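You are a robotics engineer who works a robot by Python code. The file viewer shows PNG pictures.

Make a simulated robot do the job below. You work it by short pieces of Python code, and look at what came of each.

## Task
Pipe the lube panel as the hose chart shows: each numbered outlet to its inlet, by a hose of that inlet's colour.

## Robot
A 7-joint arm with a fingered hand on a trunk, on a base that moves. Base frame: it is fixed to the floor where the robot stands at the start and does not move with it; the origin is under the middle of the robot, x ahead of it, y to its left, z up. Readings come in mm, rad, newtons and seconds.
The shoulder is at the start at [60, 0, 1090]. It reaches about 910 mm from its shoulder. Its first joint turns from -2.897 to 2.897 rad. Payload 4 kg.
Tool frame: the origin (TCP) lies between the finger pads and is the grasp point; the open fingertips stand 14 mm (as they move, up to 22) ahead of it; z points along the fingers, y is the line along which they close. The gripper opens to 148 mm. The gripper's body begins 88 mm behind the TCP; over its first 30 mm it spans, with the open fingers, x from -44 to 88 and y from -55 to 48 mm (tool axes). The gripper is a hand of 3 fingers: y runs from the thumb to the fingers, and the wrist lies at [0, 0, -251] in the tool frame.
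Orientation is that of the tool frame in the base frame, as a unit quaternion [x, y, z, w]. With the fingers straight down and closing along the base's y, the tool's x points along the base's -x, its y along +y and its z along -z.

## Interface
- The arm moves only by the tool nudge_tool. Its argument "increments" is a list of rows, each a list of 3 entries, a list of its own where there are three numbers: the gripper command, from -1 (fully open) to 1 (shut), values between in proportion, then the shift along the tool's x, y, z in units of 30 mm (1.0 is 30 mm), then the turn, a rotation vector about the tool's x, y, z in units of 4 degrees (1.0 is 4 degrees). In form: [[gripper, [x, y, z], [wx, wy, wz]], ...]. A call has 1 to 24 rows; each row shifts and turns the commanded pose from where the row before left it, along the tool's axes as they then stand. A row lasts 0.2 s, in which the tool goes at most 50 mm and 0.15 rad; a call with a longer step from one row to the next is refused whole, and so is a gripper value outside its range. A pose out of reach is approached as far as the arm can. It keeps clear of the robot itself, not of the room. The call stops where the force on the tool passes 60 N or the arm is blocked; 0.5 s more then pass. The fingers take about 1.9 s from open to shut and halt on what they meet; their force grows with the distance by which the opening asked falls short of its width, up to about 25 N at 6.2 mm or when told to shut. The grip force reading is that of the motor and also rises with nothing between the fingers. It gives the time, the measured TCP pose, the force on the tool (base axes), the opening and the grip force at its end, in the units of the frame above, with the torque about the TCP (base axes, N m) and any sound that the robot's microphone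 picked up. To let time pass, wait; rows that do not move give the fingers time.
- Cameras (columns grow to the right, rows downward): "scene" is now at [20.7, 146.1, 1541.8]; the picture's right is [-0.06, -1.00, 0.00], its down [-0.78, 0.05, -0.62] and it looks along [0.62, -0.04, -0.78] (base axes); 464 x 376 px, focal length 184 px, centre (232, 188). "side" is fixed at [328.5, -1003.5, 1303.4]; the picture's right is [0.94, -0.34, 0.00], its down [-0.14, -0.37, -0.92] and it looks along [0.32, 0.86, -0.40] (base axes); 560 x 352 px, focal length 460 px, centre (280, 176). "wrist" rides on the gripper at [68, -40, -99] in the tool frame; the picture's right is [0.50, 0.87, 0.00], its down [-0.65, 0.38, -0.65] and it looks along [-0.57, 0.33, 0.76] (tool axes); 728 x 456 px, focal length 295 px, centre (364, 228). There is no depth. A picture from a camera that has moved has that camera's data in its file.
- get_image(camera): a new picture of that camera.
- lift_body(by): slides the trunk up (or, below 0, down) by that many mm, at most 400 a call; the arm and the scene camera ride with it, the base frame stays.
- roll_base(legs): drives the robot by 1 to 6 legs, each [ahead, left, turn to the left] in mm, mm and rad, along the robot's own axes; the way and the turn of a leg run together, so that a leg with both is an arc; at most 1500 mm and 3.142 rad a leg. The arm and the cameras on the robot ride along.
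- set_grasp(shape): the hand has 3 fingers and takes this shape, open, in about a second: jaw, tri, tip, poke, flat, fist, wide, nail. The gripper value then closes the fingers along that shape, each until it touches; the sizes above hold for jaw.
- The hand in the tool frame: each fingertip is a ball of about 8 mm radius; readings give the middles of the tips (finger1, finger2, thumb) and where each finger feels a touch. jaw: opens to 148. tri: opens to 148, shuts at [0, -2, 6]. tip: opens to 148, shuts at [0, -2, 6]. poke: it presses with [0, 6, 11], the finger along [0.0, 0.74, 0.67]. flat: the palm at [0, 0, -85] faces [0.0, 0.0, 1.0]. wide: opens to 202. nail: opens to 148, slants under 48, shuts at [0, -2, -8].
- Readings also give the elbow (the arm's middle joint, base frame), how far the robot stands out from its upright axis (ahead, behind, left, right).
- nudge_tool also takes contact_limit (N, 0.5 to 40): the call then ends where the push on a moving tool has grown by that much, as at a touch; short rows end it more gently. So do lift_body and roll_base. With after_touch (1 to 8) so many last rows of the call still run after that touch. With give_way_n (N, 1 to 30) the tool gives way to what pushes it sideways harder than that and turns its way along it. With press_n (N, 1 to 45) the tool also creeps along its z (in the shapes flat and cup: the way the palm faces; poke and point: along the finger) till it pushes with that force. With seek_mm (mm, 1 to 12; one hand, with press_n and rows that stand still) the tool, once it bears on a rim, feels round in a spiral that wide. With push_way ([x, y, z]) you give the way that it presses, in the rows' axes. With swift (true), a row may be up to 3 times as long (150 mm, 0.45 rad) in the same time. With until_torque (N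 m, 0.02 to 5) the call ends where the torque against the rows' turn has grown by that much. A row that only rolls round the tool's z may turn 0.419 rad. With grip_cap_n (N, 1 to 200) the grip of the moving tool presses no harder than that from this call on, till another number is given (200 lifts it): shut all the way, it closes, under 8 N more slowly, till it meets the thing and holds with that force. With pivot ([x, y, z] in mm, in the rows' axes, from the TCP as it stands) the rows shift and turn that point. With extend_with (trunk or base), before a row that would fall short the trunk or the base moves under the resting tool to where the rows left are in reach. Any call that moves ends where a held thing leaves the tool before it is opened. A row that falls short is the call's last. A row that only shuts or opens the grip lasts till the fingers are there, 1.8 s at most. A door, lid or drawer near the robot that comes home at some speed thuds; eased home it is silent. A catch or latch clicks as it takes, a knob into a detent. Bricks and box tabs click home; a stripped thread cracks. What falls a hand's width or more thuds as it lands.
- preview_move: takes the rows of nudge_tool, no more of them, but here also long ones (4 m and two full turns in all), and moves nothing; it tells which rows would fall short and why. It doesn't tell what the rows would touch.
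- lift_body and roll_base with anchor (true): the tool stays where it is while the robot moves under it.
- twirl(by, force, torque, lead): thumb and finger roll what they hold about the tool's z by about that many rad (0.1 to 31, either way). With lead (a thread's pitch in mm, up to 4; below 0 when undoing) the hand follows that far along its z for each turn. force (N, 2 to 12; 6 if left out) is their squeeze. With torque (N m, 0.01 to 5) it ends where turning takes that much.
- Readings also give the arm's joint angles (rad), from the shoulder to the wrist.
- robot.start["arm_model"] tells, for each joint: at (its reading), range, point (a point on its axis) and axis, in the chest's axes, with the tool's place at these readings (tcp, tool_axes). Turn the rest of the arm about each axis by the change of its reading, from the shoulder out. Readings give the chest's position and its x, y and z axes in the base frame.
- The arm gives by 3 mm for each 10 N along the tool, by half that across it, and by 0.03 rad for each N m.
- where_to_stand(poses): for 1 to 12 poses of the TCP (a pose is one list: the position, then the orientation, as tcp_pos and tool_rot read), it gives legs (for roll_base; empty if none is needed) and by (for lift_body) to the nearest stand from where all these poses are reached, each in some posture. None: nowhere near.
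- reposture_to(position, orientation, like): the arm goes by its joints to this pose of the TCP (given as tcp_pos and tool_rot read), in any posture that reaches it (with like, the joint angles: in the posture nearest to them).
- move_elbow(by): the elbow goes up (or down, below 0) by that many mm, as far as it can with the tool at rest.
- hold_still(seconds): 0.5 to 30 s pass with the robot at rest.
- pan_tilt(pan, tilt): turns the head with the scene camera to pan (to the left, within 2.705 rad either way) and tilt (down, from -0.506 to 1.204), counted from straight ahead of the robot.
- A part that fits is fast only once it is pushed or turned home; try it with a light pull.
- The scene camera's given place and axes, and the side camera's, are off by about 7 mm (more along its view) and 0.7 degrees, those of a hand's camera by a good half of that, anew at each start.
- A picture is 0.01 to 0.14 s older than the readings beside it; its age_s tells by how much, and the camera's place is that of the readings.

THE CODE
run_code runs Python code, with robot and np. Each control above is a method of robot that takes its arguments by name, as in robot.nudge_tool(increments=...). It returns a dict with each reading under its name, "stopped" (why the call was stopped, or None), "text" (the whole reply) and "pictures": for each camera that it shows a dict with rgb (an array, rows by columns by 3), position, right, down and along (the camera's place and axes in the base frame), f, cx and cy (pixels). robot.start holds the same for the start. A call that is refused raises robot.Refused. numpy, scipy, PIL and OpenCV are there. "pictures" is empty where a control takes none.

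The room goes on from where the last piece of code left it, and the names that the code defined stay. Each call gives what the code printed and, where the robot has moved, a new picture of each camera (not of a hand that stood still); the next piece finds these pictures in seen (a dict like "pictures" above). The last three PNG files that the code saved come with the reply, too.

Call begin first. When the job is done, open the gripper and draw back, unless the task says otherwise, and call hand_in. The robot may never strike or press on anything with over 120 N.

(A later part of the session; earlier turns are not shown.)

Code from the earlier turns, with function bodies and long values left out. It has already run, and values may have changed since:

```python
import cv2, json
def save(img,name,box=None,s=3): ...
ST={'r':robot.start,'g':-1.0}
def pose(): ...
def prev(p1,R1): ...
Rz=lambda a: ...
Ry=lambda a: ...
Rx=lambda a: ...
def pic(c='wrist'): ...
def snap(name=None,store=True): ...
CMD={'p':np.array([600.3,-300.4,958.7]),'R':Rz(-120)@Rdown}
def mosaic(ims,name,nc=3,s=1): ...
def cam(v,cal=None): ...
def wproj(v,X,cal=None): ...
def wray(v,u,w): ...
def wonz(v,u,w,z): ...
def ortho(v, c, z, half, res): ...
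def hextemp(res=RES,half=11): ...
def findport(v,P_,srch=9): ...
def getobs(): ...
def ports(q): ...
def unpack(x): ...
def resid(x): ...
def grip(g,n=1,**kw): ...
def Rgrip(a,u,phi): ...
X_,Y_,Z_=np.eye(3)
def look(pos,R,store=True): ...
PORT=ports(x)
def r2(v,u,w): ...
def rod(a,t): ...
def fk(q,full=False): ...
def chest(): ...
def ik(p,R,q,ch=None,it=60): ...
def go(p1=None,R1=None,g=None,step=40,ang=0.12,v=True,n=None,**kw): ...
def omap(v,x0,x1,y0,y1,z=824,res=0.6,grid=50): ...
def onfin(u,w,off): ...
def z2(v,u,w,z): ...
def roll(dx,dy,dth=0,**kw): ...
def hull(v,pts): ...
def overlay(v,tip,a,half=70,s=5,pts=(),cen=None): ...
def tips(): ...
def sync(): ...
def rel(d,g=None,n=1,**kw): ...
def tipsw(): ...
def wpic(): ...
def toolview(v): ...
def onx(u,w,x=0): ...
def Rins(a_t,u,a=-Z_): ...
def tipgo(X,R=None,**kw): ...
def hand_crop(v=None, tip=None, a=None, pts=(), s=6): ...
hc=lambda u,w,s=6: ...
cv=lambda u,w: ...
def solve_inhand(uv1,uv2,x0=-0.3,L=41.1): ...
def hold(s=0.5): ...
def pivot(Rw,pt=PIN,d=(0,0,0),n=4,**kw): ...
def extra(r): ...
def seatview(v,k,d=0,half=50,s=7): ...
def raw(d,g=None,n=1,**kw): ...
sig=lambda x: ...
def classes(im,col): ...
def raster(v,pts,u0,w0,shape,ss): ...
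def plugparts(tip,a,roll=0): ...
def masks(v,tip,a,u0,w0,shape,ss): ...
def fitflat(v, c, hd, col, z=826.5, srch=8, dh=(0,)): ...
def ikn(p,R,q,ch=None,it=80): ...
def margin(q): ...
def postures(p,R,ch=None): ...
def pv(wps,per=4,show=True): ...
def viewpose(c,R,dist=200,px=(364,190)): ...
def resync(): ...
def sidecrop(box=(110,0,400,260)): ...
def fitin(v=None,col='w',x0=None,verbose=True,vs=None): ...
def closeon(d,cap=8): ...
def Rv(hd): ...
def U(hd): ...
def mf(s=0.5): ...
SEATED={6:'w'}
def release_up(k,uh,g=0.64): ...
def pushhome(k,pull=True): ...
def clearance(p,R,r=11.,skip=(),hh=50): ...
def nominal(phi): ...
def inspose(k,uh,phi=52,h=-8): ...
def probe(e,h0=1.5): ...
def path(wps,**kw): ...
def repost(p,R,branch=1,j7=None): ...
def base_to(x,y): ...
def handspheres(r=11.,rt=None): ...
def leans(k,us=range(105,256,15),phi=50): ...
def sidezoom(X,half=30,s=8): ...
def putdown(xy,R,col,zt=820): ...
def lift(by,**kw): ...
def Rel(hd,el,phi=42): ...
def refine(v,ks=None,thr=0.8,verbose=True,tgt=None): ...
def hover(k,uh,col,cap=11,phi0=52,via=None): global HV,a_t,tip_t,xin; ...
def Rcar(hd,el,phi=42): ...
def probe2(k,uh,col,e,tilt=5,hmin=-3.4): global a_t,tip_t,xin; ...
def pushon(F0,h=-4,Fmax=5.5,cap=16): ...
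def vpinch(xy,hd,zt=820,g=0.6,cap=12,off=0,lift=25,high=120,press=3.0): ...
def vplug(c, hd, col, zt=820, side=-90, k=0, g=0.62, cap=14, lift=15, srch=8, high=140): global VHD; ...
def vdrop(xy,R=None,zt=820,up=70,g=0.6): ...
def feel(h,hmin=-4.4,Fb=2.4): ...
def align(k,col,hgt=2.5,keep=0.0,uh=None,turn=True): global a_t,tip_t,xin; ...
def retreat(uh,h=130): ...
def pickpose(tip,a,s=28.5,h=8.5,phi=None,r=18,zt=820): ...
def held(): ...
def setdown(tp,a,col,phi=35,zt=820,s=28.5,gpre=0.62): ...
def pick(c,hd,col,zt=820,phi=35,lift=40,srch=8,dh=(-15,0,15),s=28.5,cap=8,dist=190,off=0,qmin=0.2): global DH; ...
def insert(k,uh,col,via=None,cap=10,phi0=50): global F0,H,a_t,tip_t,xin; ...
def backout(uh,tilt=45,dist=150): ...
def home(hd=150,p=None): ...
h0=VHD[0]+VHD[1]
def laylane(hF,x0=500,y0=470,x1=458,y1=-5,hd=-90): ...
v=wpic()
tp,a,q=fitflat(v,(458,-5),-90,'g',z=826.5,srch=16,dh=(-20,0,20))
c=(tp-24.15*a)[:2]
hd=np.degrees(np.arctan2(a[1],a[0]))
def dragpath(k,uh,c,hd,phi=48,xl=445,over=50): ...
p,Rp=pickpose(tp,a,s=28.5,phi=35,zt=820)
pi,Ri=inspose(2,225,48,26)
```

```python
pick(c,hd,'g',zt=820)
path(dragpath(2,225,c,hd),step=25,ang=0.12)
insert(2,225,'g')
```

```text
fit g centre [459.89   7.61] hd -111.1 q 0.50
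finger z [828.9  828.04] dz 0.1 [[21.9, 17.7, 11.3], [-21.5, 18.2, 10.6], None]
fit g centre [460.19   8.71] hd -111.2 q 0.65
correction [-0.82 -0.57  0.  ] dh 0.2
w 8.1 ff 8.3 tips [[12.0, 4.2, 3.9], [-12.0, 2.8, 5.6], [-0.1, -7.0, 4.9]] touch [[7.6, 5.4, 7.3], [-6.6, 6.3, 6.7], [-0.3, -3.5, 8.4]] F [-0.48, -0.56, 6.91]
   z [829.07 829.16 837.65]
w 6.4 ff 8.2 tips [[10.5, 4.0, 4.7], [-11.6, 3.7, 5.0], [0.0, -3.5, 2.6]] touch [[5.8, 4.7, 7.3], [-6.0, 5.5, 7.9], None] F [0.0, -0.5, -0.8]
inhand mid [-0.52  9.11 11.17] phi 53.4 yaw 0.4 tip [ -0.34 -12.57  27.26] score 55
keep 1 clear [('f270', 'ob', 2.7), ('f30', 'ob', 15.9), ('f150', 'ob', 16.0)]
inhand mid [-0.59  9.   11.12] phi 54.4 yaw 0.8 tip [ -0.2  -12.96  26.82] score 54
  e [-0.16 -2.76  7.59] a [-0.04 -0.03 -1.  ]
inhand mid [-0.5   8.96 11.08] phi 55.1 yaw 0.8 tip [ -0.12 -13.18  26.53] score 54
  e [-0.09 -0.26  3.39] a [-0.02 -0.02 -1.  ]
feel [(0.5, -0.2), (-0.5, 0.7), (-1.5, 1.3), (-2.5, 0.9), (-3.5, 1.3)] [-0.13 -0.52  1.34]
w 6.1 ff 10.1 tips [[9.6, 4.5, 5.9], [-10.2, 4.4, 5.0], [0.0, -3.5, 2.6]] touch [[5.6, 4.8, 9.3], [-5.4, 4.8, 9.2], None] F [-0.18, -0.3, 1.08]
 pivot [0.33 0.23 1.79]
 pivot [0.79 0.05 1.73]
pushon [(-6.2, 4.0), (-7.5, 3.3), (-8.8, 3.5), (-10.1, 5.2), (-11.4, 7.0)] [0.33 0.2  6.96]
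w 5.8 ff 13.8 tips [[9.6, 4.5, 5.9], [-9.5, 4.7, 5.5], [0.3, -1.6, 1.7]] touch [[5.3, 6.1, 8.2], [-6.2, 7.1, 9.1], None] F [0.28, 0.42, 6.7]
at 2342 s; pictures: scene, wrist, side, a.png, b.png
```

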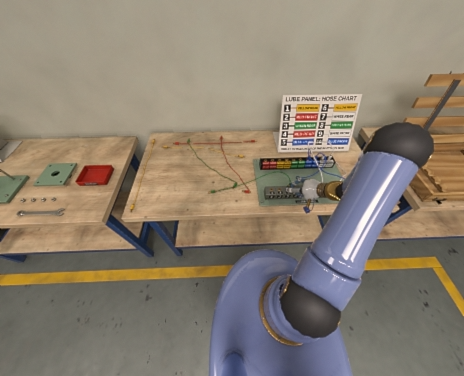

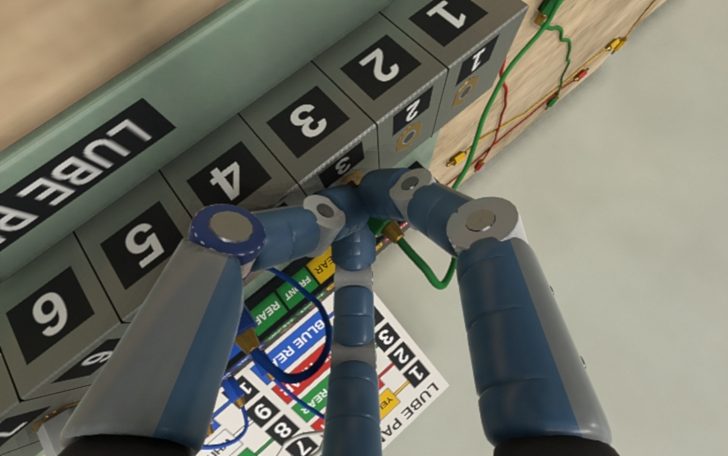

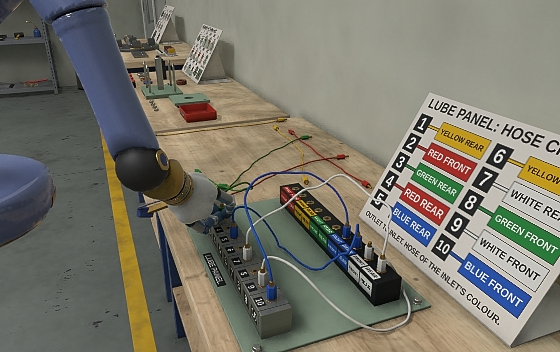

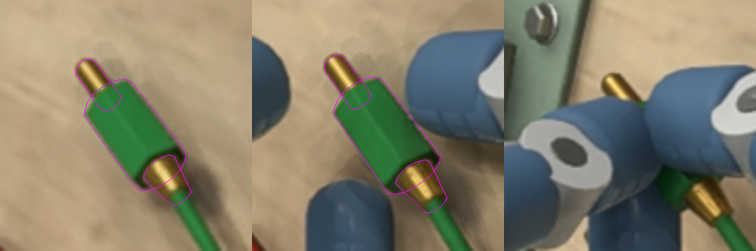

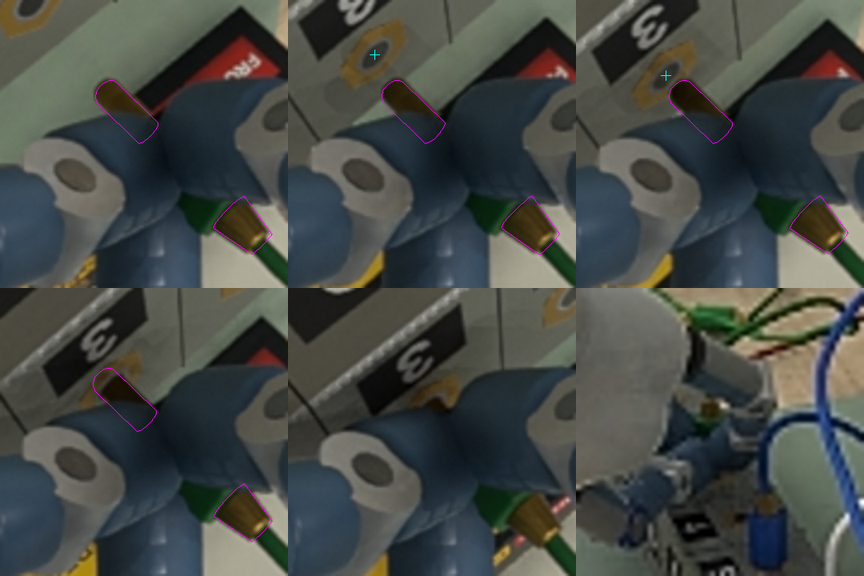

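```python
def finish(k,ut,col):
    release_up(k,ut,g=0.66);ok,ims=pushhome(k);mosaic(ims,'a.png',2,0.7)
    if ok: SEATED[k]=col
    return ok
if finish(2,225,'g'):
    retreat(225,h=150)
    path([([480,-50,1060],Rv(190)),([500,200,1020],Rv(150))],g=0.0);hold();v=wpic()
    save(omap(v,380,700,-200,300,z=824,res=0.6),'b.png',None,1);print(ST['r']['joint angles'])
```

```text
t 2346.9 p [496.2, -223.4, 901.3] F [-0.7, 0.1, 0.5] w 24.0 ff 0.0 stop None
   err [ 0.43 -2.59 -5.  ] [-0.23  0.73 -0.11]
refine [(0, 0.97), (7, 0.92), (11, 0.87)] [-0.46  0.2  -0.97] res 0.08
w 9.0 ff 18.0 tips [[10.1, 5.9, 6.3], [-9.7, 5.8, 4.3], [0.0, -11.4, 5.3]] touch [[6.2, 3.3, 5.7], [-6.2, 3.4, 5.2], [0.1, -6.0, 5.6]] F [-0.16, 0.23, 0.24]
[(-0.1, 0.1), (2.6, -0.4), (5.6, -0.1), (7.7, -0.5), (9.7, -1.8), (8.8, -4.2), (8.9, -5.4, 'heard: snap'), (10.6, -7.1), (12.7, -7.2), (17.6, -8.1)]
  pull [-1.29  0.1  -2.76] -3.5
refine [(0, 0.97), (7, 0.9), (11, 0.88)] [-1.05  1.1  -0.32] res 0.10
SNAP
t 2382.5 p [495.4, 199.0, 1022.3] F [0.3, -0.8, 0.2] w 73.8 ff 0.0 stop None
   err [-4.6 -1.   2.3] [ 0.14  0.21 -0.16]
[-1.066, 0.904, -0.918, 1.257, 0.71, 1.307, 0.684]
at 2383 s; pictures: scene, wrist, side, a.png, b.png
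```

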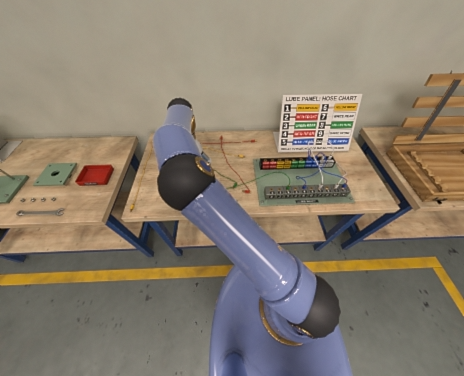

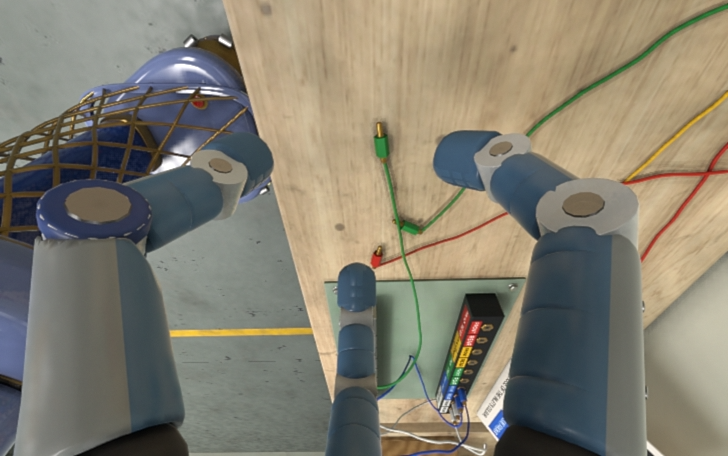

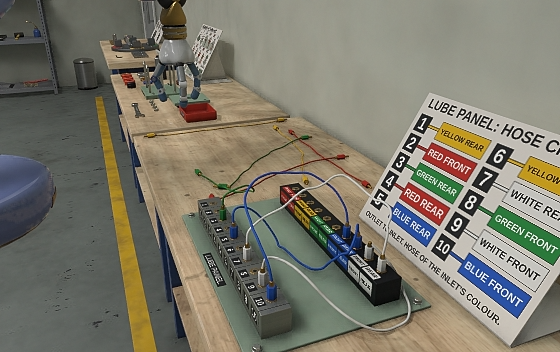

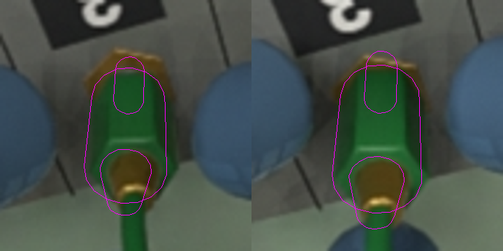

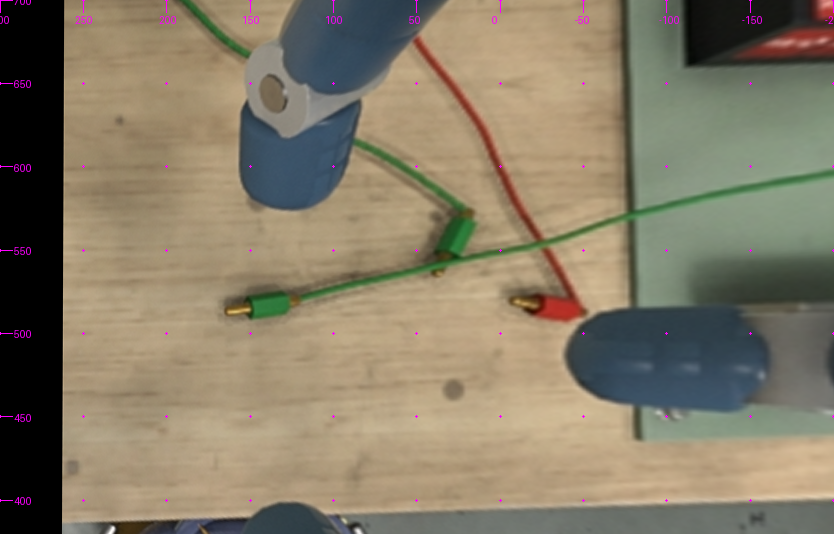

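```python
tp,a,q=fitflat(v,(517,139),98,'g',z=826.5,srch=8,dh=(-15,0,15));c=(tp-24.15*a)[:2];hd=np.degrees(np.arctan2(a[1],a[0]))
def tailpath(k,c,hd,uh=135):
    pi,Ri=inspose(k,uh,46,30)
    return [([c[0]*0.7+190,c[1]-50,925],Rel(hd*0.6+uh*0.4,-40)),([640,min(c[1]-110,PORT[k][1]+170),955],Rel(uh,-80)),(pi+[-12,60,8],Ri)]
def totail(k,c,hd,uh=135,ut=115,bxy=None,zt=820):
    path([([c[0],c[1]-20,1040],Rv(max(hd,100)))])
    if bxy is not None: base_to(*bxy);path([([c[0],c[1]-20,1040],Rv(max(hd,100)))])
    repost(CMD['p'],CMD['R'])
    p,Rp=pickpose(np.array([c[0],c[1],zt+6.5])+24.15*U(hd),U(hd),s=28.5,phi=35,zt=zt);pi,Ri=inspose(k,uh,48,26)
    r=pv([(p+[0,0,100],Rp),(p,Rp)]+tailpath(k,c,hd,uh)+[(pi,Ri),(PORT[k]+[0,0,30],Rv(ut))],per=3,show=False);assert 'every row' in r['text'],r['text']
totail(15,c,hd,bxy=(58,-150))
pick(c,hd,'g',zt=820)
path(tailpath(15,c,hd),step=25,ang=0.12)
insert(15,135,'g',phi0=46)
```

```text
fit g centre [517.06 141.64] hd 99.1 q 0.51
rolled [56.1, -151.0, 0.0] [59.3, -149.6, 1142.0] None []
repost [-0.5   0.48  0.14  1.64 -0.07  1.03  2.05] [-0.543, 0.476, 0.084, 1.63, -0.045, 1.038, 2.03] None
fit g centre [517.73 143.01] hd 99.8 q 0.38
finger z [828.51 828.76] dz -0.6 [[22.5, 18.5, 10.7], [-21.9, 18.6, 10.9], None]
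fit g centre [517.47 142.7 ] hd 99.0 q 0.33
correction [-0.29 -0.55  0.  ] dh -0.9
w 14.7 ff 7.9 tips [[11.9, 1.7, 4.1], [-13.9, 3.1, 3.5], [-0.1, -8.9, 2.5]] touch [[6.1, 5.2, 4.2], [-7.8, 5.0, 6.5], [0.1, -4.2, 7.4]] F [-0.22, -0.36, 3.62]
   z [829.83 829.09 839.48]
w 13.6 ff 8.0 tips [[9.7, 1.5, 4.0], [-10.3, 2.7, 4.5], [0.3, -8.0, 2.7]] touch [[5.7, 4.4, 7.4], [-6.6, 5.0, 5.7], None] F [0.0, -0.8, -0.4]
inhand mid [-0.46  6.22 11.08] phi 48.3 yaw -1.2 tip [ -1.04 -13.94  29.02] score 46
keep 0 clear [('f270', 'ib', 7.4), ('f150', 'ib', 18.3), ('f30', 'ib', 18.7)]
inhand mid [-0.58  6.25 11.16] phi 49.4 yaw -1.8 tip [ -1.41 -14.23  28.74] score 33
  e [-2.22 -0.64  8.63] a [-0.02  0.   -1.  ]
inhand mid [-0.53  6.07 10.88] phi 49.9 yaw -2.0 tip [ -1.49 -14.56  28.27] score 46
  e [-0.12  0.95  3.42] a [-0.01  0.   -1.  ]
feel [(0.5, -0.1), (-0.5, 0.2), (-1.5, 0.7), (-2.5, 2.1), (-3.5, 2.7)] [0.12 0.8  2.72]
w 8.3 ff 10.2 tips [[10.6, 1.9, 5.5], [-10.3, 1.5, 3.8], [0.1, -5.6, 3.0]] touch [[4.9, 2.9, 8.9], [-5.0, 3.5, 7.7], None] F [0.22, 0.09, 2.51]
 pivot [0.56 0.45 1.7 ]
pushon [(-5.5, 4.2), (-6.8, 3.4), (-8.1, 3.7), (-9.4, 5.1), (-10.7, 6.7)] [-0.63  0.37  6.68]
w 7.4 ff 14.4 tips [[9.9, 2.8, 4.9], [-9.5, 2.4, 4.1], [0.2, -3.3, 2.2]] touch [[5.4, 3.8, 8.6], [-6.2, 3.4, 8.6], None] F [-0.53, -0.34, 6.47]
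at 2452 s; pictures: scene, wrist, side, a.png, b.png
```

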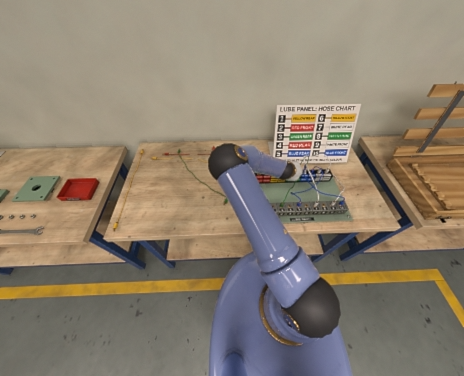

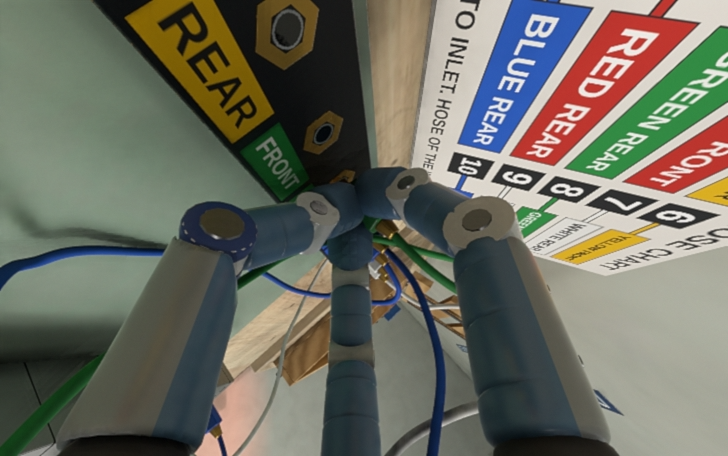

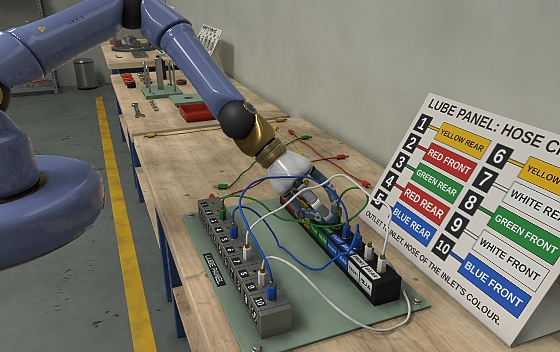

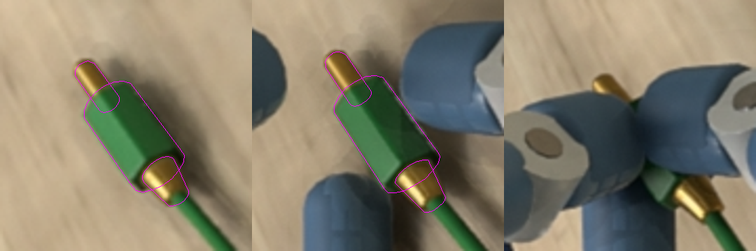

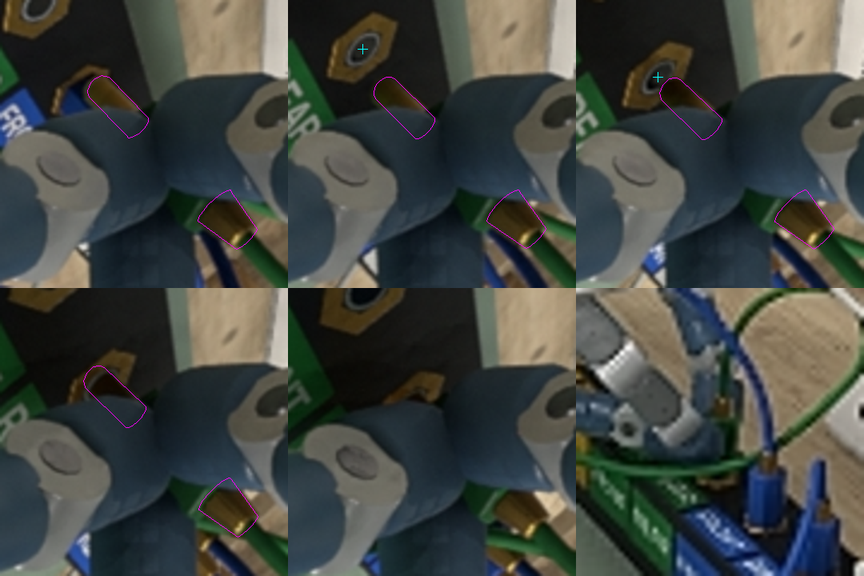

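```python
release_up(15,115,g=0.66);v=refine(wpic());ims=[seatview(v,15,4,half=80,s=2.5) if False else cv2.resize(seatview(v,15,4,half=80,s=3),(400,400)),cv2.resize(sidezoom(PORT[15]+[0,0,45],half=60,s=4),(400,400))];mosaic(ims,'a.png',2);tips()
```

```text
t 2456.7 p [690.7, -316.3, 901.2] F [0.2, 1.0, 0.4] w 25.9 ff 0.1 stop None
   err [-0.42  0.57 -4.97] [-0.02  0.08  0.05]
refine [(3, 0.88), (13, 0.98), (14, 0.98)] [0.64 0.4  0.47] res 0.05
w 25.5 ff 0.0 tips [[18.2, 9.2, 6.1], [-18.5, 11.9, 5.3], [-0.4, -20.8, 5.1]] touch None F [-0.23, -0.06, -0.03]
at 2459 s; pictures: scene, wrist, side, a.png
```

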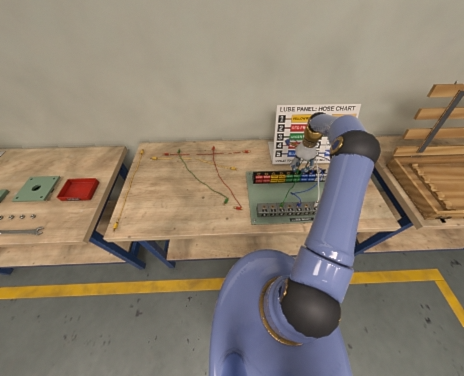

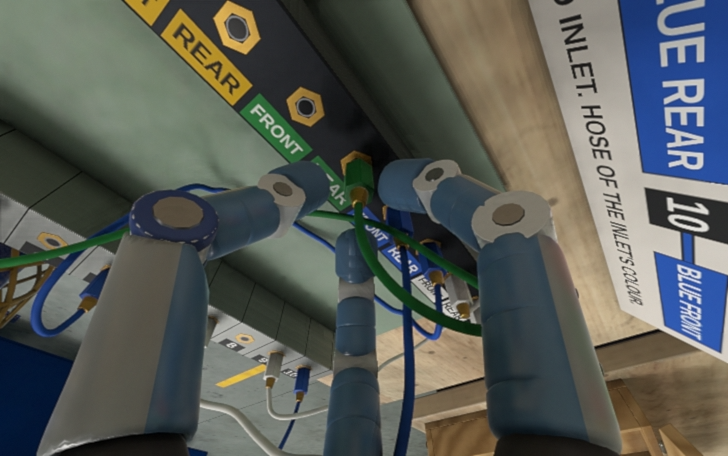

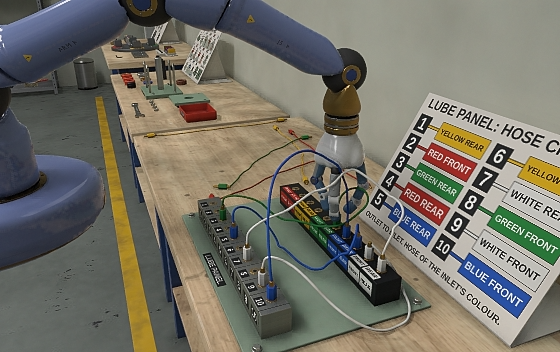

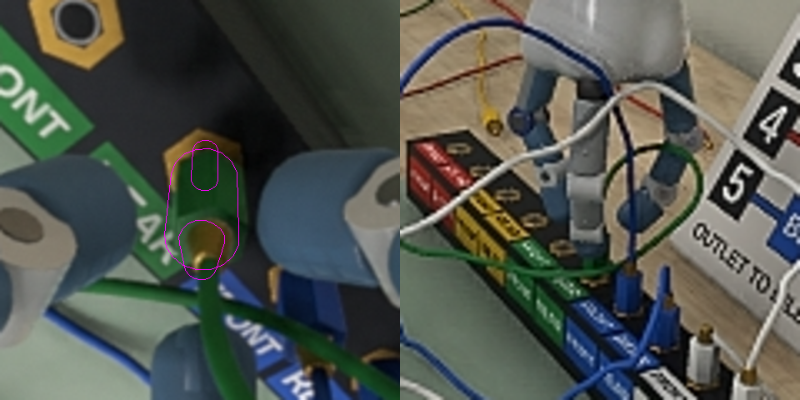

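```python
ok,ims=pushhome(15)
if ok: SEATED[15]='g';print(backout(112))
ims.append(cv2.resize(sidecrop((190,120,420,350)),(360,360)));mosaic(ims,'a.png',3)
```

```text
refine [(3, 0.88), (13, 0.98), (14, 0.98)] [0.64 0.39 0.47] res 0.06
w 10.6 ff 18.1 tips [[9.0, 5.3, 5.4], [-11.4, 4.5, 4.4], [0.4, -10.8, 5.1]] touch [[5.3, 6.0, 4.9], [-7.7, 2.2, 4.8], [1.1, -6.2, 5.0]] F [0.2, 0.4, 0.19]
[(2.3, 0.9), (5.3, 0.7), (6.7, -0.4), (8.4, -1.1), (10.5, -1.6), (10.8, -1.8), (9.1, -4.6), (9.1, -4.8, 'heard: snap'), (11.7, -7.0), (14.8, -7.2), (17.4, -7.4)]
  pull [-0.16 -0.02 -3.09] -3.4
refine [(3, 0.96), (13, 0.98), (14, 0.97)] [-0.7  -0.52 -0.83] res 0.09
SNAP
True
at 2495 s; pictures: scene, wrist, side, a.png
```

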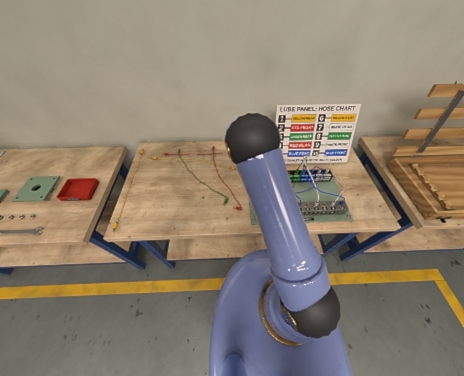

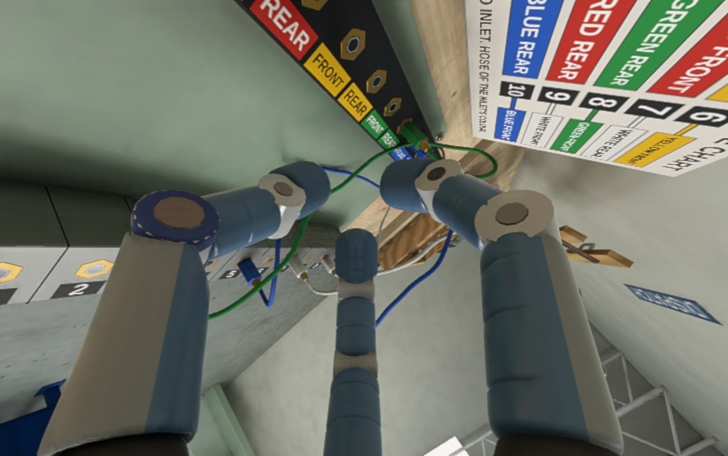

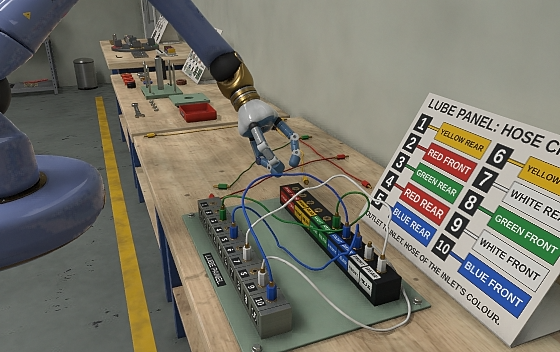

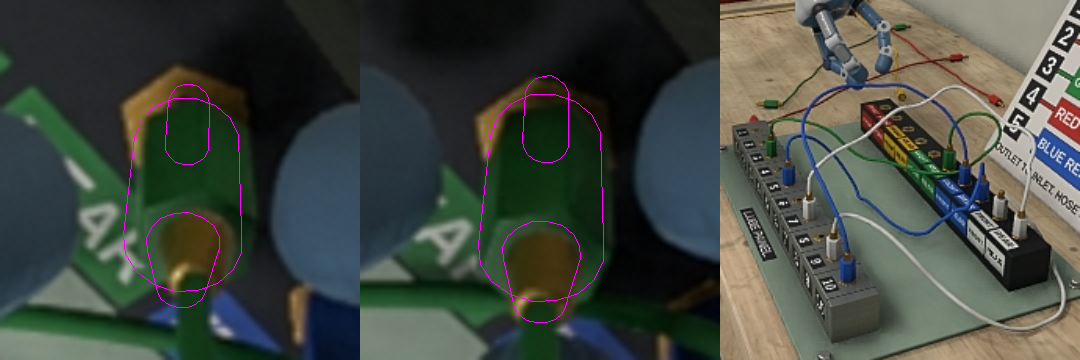

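```python
path([([620,-100,1020],CMD['R']),([580,-60,1090],Rv(150))],g=0.2)
base_to(78,230);path([([540,70,1000],Rv(130))]);home();hold();v=wpic()
tp,a,q=fitflat(v,(555,28),157,'g',z=826.5,srch=12,dh=(-15,0,15));c=(tp-24.15*a)[:2];hd=np.degrees(np.arctan2(a[1],a[0]))
ims=vplug(c,hd,'g',side=-90,k=0,cap=14,high=100,srch=4);mosaic(ims,'a.png',2,0.6);print(VHD,ST['r']['joint angles'])
h0=VHD[0]+VHD[1]
wps=[([590,90,1000],Rv(h0+30)),([720,210,1200],Ry(-25)@Rv(h0+70)),([820,280,1300],Ry(-50)@Rv(h0+80)),([800,290,1380],Ry(-55)@Rv(h0+80))]
r=pv(wps,per=4)
if held() and 'every row' in r['text']:
    path(wps,step=22);hold();tips();save(sidecrop((130,40,400,240)),'b.png',None,2)
```

```text
rolled [80.2, 231.2, -0.005] [83.9, 229.4, 1141.5] None []
fit g centre [556.54  31.19] hd 153.4 q 0.49
clear [('f30', 6, 99.0), ('f30', 8, 99.0), ('f30', 18, 99.0)]
fit g centre [558.97  31.25] hd 153.4 q 0.14
down [829.5  827.94 828.75] [-0.33 -0.13  3.13]
w 17.2 ff 5.6 tips [[13.3, 7.6, 4.7], [-11.8, 8.0, 5.1], [0.5, -16.1, 5.6]] touch [[8.9, 4.7, 7.3], [-10.7, 2.9, 8.0], [0.4, -12.3, 9.3]] F [0.35, 0.61, 3.86]
w 14.4 ff 9.8 tips [[10.1, 6.4, 4.4], [-8.0, 7.3, 3.1], [-0.1, -12.6, 5.1]] touch [[8.6, 2.3, 10.2], [-9.9, 1.9, 12.5], [-1.2, -9.0, 8.2]] F [-0.18, -0.23, -0.17]
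(np.float64(153.38304858406485), -90) [0.234, 0.799, -0.279, 1.815, 0.374, 0.579, 1.283]
PV: every row is in reach
fingertips at the last pose, as now bent (base frame): [[809.0, 294.0, 1386.0], [803.0, 278.0, 1378.0], [797.0, 298.0, 1368.0]]
t 2525.7 p [819.6, 279.8, 1300.4] F [-0.3, -1.0, 1.7] w 0.1 ff 12.7 stop stopped in row 1: the held thing left the tool; the commanded pose is now the measured one
   err [ 19.6 -10.2 -79.6] [0.08 5.06 0.3 ]
   >> heard: thud
   >> stopped in row 1: the held thing left the tool; the commanded pose is now the measured one
Traceback (most recent call last):
  File "code179", line 10, in <module>
    path(wps,step=22);hold();tips();save(sidecrop((130,40,400,240)),'b.png',None,2)
    ~~~~^^^^^^^^^^^^^
  File "code60", line 10, in path
    if r['bad'] and (r['stopped'] or 'short' in r['text']): raise RuntimeError('path stopped')
                                                            ^^^^^^^^^^^^^^^^^^^^^^^^^^^^^^^^^^
RuntimeError: path stopped
at 2526 s; pictures: scene, wrist, side, a.png
```

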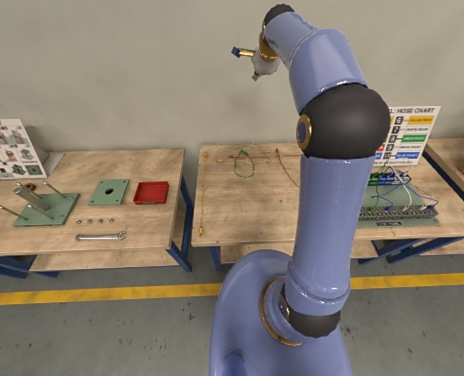

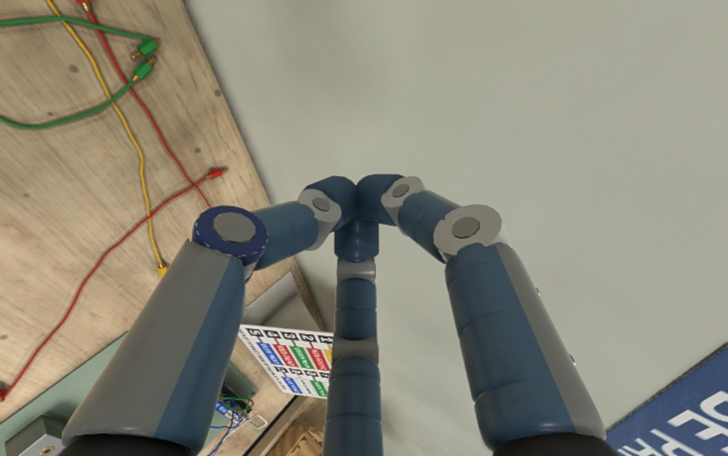

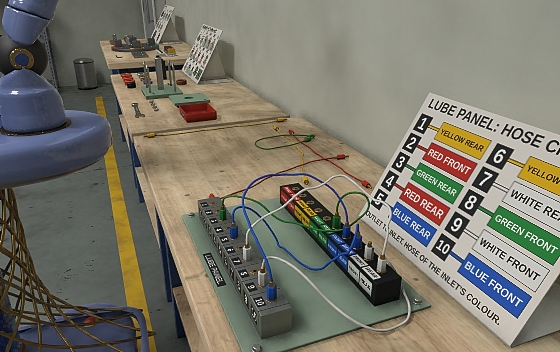

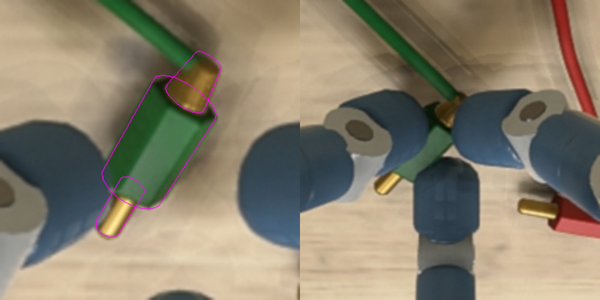

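```python
path([([700,300,1150],Ry(-20)@Rv(200)),([700,380,1020],Rv(215))],g=-0.3);home();hold();v=wpic();print(ST['r']['joint angles'])
save(omap(v,660,1000,40,560,z=824,res=0.5),'a.png',None,1)
```

```text
[-0.161, 0.791, 0.201, 1.162, -0.155, 1.203, -0.255]
at 2530 s; pictures: scene, wrist, side, a.png
```

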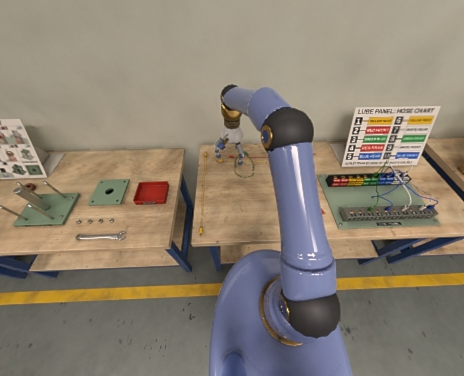

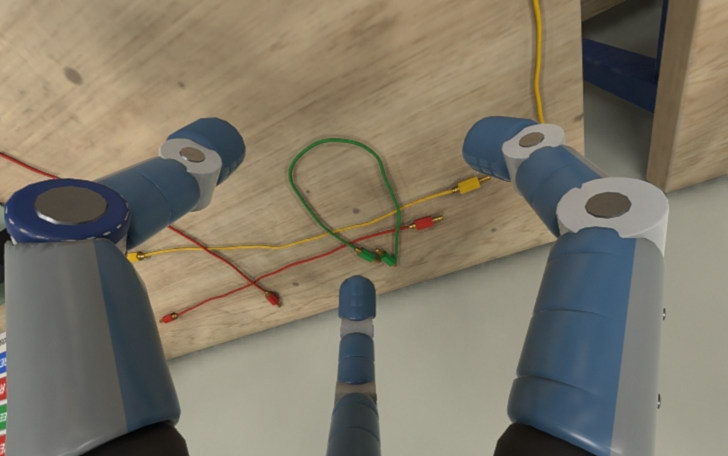

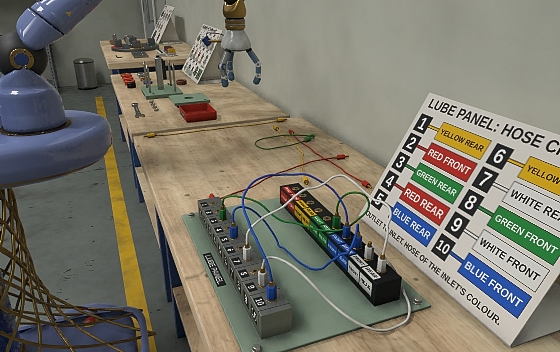

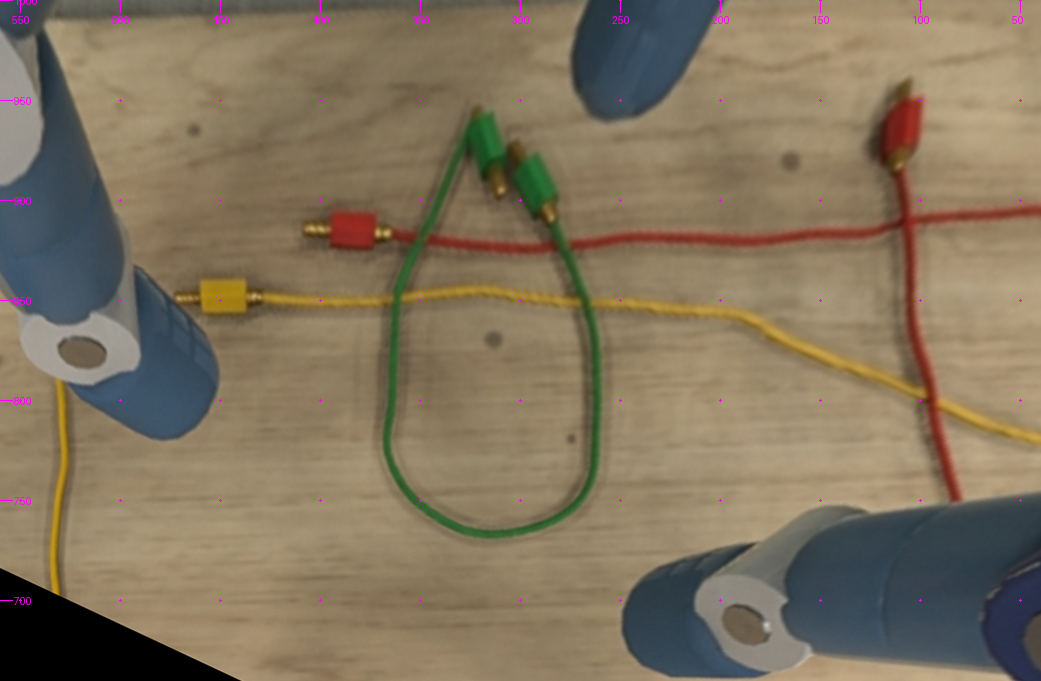

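```python
base_to(80,330)
ims=vpinch((762,360),118,zt=820,g=0.6,cap=8,lift=25,high=150,press=2.5);mosaic(ims,'a.png',2,0.6)
path([([800,340,980],Ry(-20)@Rv(118)),([850,320,1120],Ry(-40)@Rv(118)),([840,320,1200],Ry(-40)@Rv(118))],step=20);hold();save(sidecrop((130,40,400,240)),'b.png',None,2)
```

```text
rolled [84.8, 328.9, -0.004] [81.4, 328.0, 1142.4] None []
t 2541.4 p [762.3, 359.8, 834.6] F [0.2, 0.0, 1.2] w 30.0 ff 0.1 stop stopped in row 12: the force on the tool changed by as much as was asked; the commanded pose now lies on the row's line, as far along as the tool got
   err [ 0.3 -0.2  6.6] [ 0.11  0.03 -0.09]
   >> touch: [-, -, [0.0, -23.9, 14.5]]
   >> stopped in row 12: the force on the tool changed by as much as was asked; the commanded pose now lies on the row's line, as far along as the tool got
down [829.24 829.63 829.83] [-0.29 -0.34  3.99]
w 0.0 ff 0.0 tips [[6.4, 4.1, 6.6], [-6.0, 4.0, 6.4], [0.1, -7.8, 6.6]] touch [[4.7, 2.2, 13.0], [-4.6, 1.8, 15.1], None] F [0.35, -0.82, 3.16]
w 0.0 ff 7.8 tips [[4.6, 3.0, 7.0], [-4.1, 3.2, 7.4], [-0.3, -5.5, 6.2]] touch None F [0.32, 0.22, 0.17]
at 2557 s; pictures: scene, wrist, side, a.png, b.png
```

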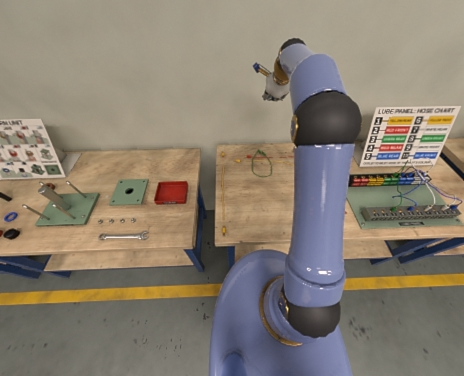

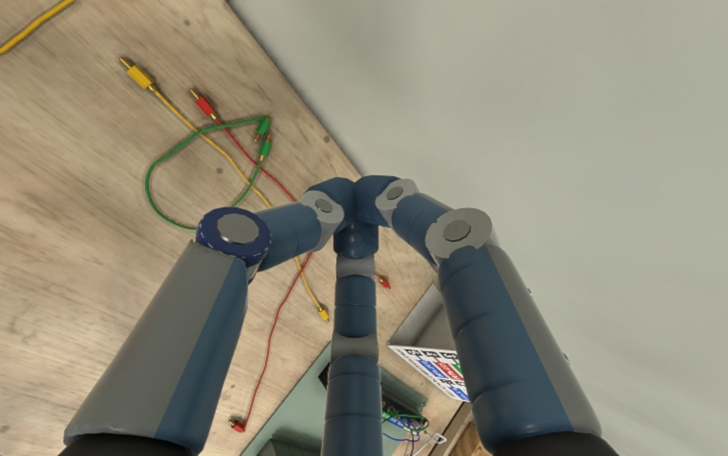

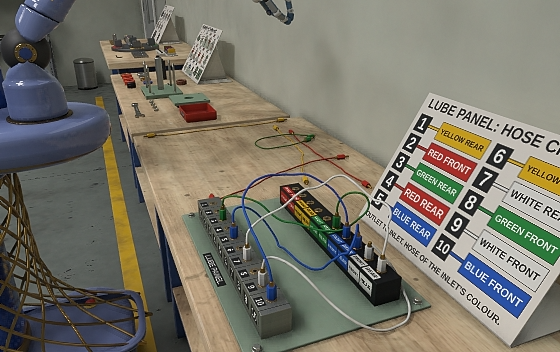

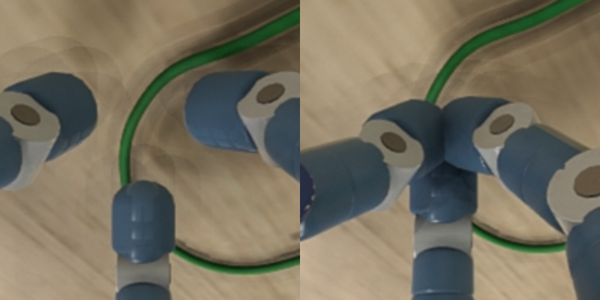

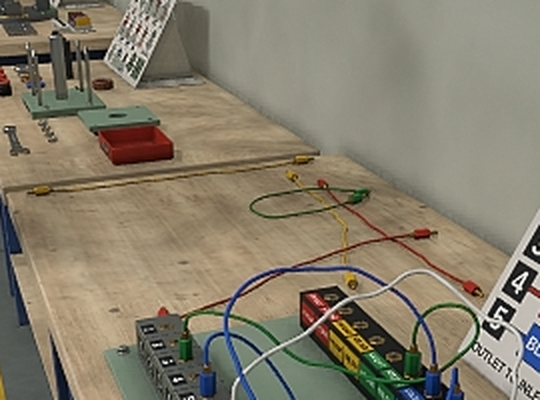

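```python
path([([730,330,1020],Rv(200))],g=0.2);hold();v=wpic();im=omap(v,700,960,220,420,z=823,res=0.5)
g_=classes(im,'g')[1]>0.5;ys,xs=np.nonzero(g_);X=960-ys*0.5;Y=420-xs*0.5;m=X<X.min()+6;apex=(X[m].mean(),Y[m].mean());print(apex)
ims=vpinch((apex[0]+2,apex[1]),180,zt=820,g=0.55,cap=14,lift=30,high=0,press=5.5);mosaic(ims,'a.png',2,0.6)
```

```text
(np.float64(735.2281639928699), np.float64(314.28520499108737))
t 2569.5 p [737.5, 314.4, 834.9] F [0.5, -0.6, 0.6] w 33.5 ff 0.1 stop stopped in row 12: the force on the tool changed by as much as was asked; the commanded pose now lies on the row's line, as far along as the tool got
   err [0.27 0.11 6.9 ] [-0.08  0.08  0.  ]
   >> touch: [-, -, [-0.9, -27.1, 15.1]]
   >> stopped in row 12: the force on the tool changed by as much as was asked; the commanded pose now lies on the row's line, as far along as the tool got
down [829.5 828.2 828.8] [-0.19 -0.53  5.98]
w 0.0 ff 0.1 tips [[7.7, 4.0, 6.9], [-7.2, 5.0, 7.6], [0.4, -7.4, 7.1]] touch [[5.1, 1.6, 12.7], [-6.5, 3.2, 14.8], [0.5, -8.9, 15.9]] F [-1.77, 0.09, 6.23]
w 0.0 ff 13.9 tips [[4.0, 2.8, 6.5], [-3.7, 3.4, 6.6], [0.4, -3.7, 6.4]] touch None F [-0.03, 0.0, -0.21]
at 2577 s; pictures: scene, wrist, side, a.png
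```

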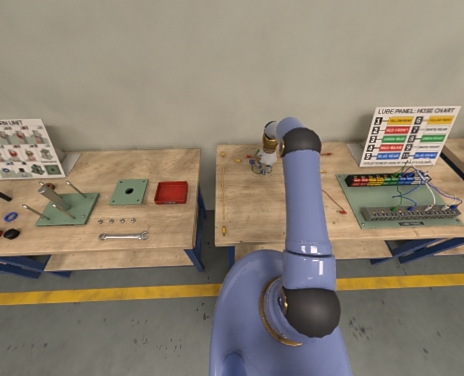

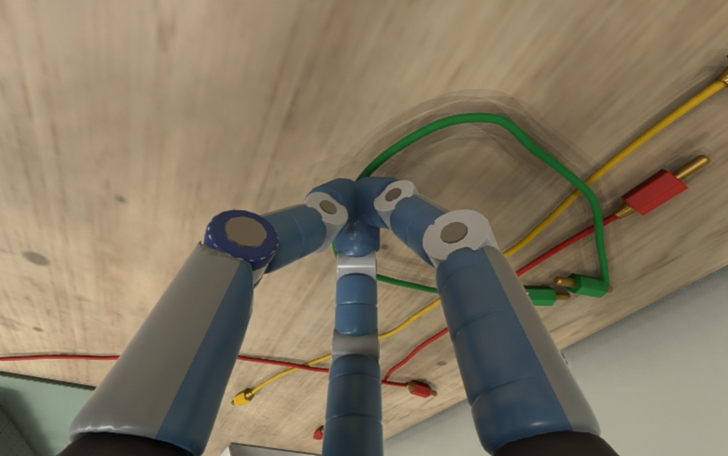

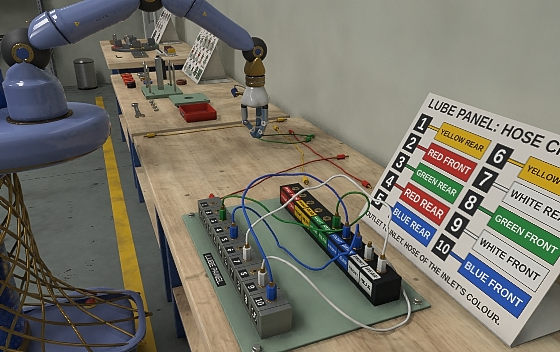

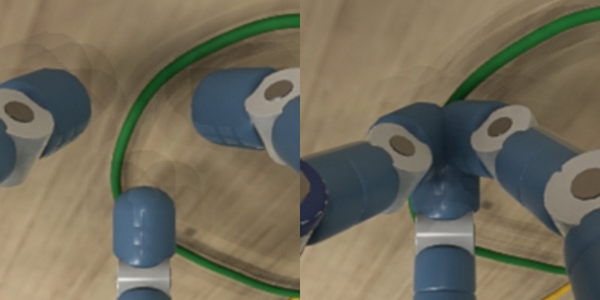

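```python
path([([720,330,1000],Rv(100))]);home();path([([760,320,1000],Rel(50,-30))]);print(ST['r']['joint angles'])
R=Rgrip(U(20),Z_,38);vp=viewpose([922,305,826.5],R,185);pv([(vp+[0,0,50],R),(vp,R)])
path([(vp+[0,0,50],R),(vp,R)],g=-0.1);hold();v=wpic();print(ST['r']['joint angles'])
tpa,aa_,q=fitflat(v,(930,317),195,'g',z=826.5,srch=8,dh=(-15,0,15));tpb,ab_,q=fitflat(v,(910,293),27,'g',z=826.5,srch=8,dh=(-15,0,15))
mosaic([cv2.resize(overlay(v,tpa,aa_,half=70,s=3),(400,400)),cv2.resize(overlay(v,tpb,ab_,half=70,s=3),(400,400))],'a.png',2)
```

```text
[-0.066, 0.817, -0.318, 1.239, 0.592, 1.018, 1.836]
PV: every row is in reach
fingertips at the last pose, as now bent (base frame): [[898.0, 271.0, 869.0], [895.0, 279.0, 869.0], [901.0, 276.0, 875.0]]
[0.379, 1.208, 0.309, 1.18, 1.415, 0.269, 1.103]
fit g centre [922.48 318.12] hd 200.5 q 0.68
fit g centre [921.49 317.68] hd 20.5 q 0.50
at 2586 s; pictures: scene, wrist, side, a.png
```

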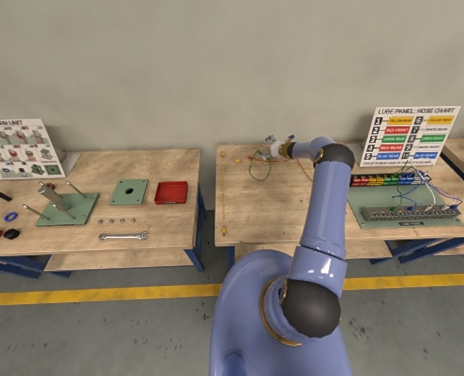

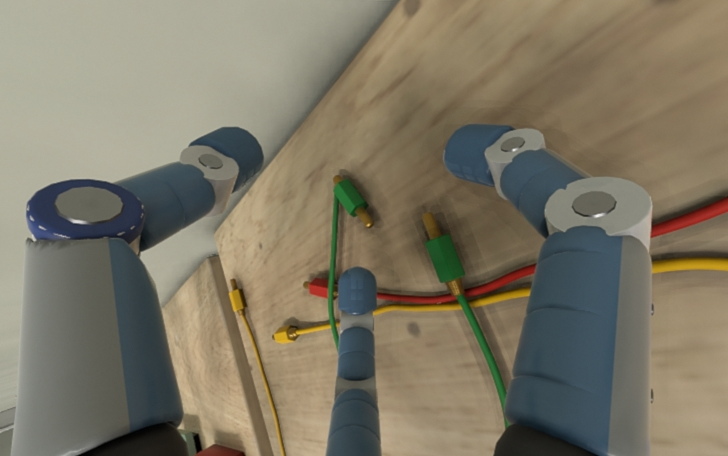

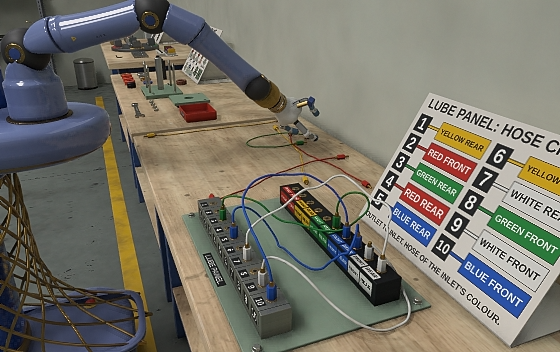

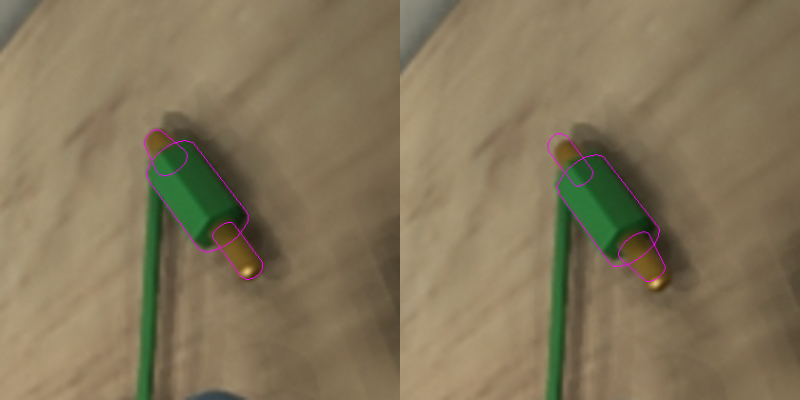

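```python
X=wonz(v,445,258,826.5);X2=wonz(v,428,213,826.5);hd=np.degrees(np.arctan2(*(X2-X)[1::-1]));print(X,hd)
tp,a,q=fitflat(v,X[:2],hd,'g',z=826.5,srch=4,dh=(-10,0,10));c=(tp-24.15*a)[:2];hd=np.degrees(np.arctan2(a[1],a[0]))
save(omap(v,820,980,180,380,z=823,res=0.3,grid=20),'a.png',None,1)
```

```text
[865.92 270.07 826.5 ] -1.5850706046236094
fit g centre [866.53 270.48] hd -0.8 q 0.79
at 2586 s; pictures: a.png
```

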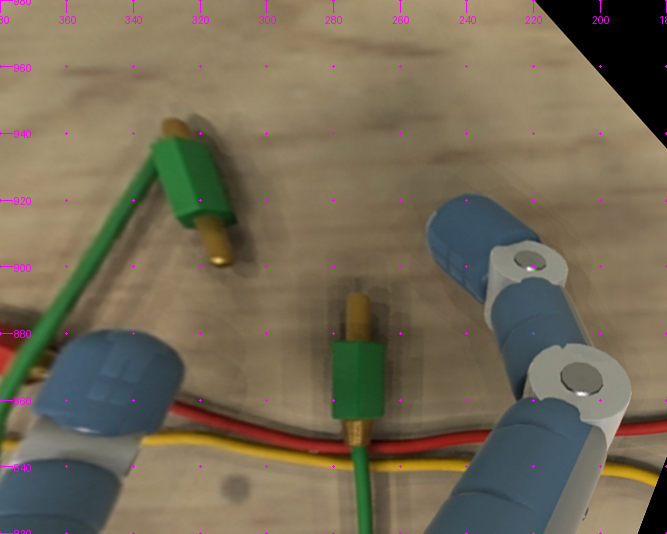

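```python
p,Rp=pickpose(tp,a,s=26.5,phi=46,zt=820)
peel=[([850,285,1000],Rel(15,10)),([830,310,1200],Rel(40,25)),([790,330,1370],Rel(60,30))]
lay=[([560,130,1370],Rel(90,30)),([530,130,1300],Rel(92,25)),([530,250,1220],Rel(95,15)),([540,370,1050],Rel(95,5)),([550,420,900],Rel(95,0,45))]
r=pv([(p,Rp)]+peel+lay,per=2);assert 'every row' in r['text']
pick(c,hd,'g',zt=820,phi=46,s=26.5,srch=4)
path(peel,step=28);hold();tip_t,a_t,xin=fitin(None,'g');save(sidecrop((130,40,400,240)),'b.png',None,2)
```

```text
PV: would fall short: row 10, 11, 12 (row 10: joint 6 at its end (1 is at the shoulder); short by 51.0 mm and 0.087 rad; another posture of the arm reaches the last pose; with extend_with the robot looks for a place from which the rows are in reach)
fingertips at the last pose, as now bent (base frame): [[593.0, 410.0, 879.0], [509.0, 403.0, 879.0], [546.0, 458.0, 930.0]]
Traceback (most recent call last):
  File "code185", line 5, in <module>
    r=pv([(p,Rp)]+peel+lay,per=2);assert 'every row' in r['text']
                                         ^^^^^^^^^^^^^^^^^^^^^^^^
AssertionError
at 2586 s; pictures: scene, wrist, side
```

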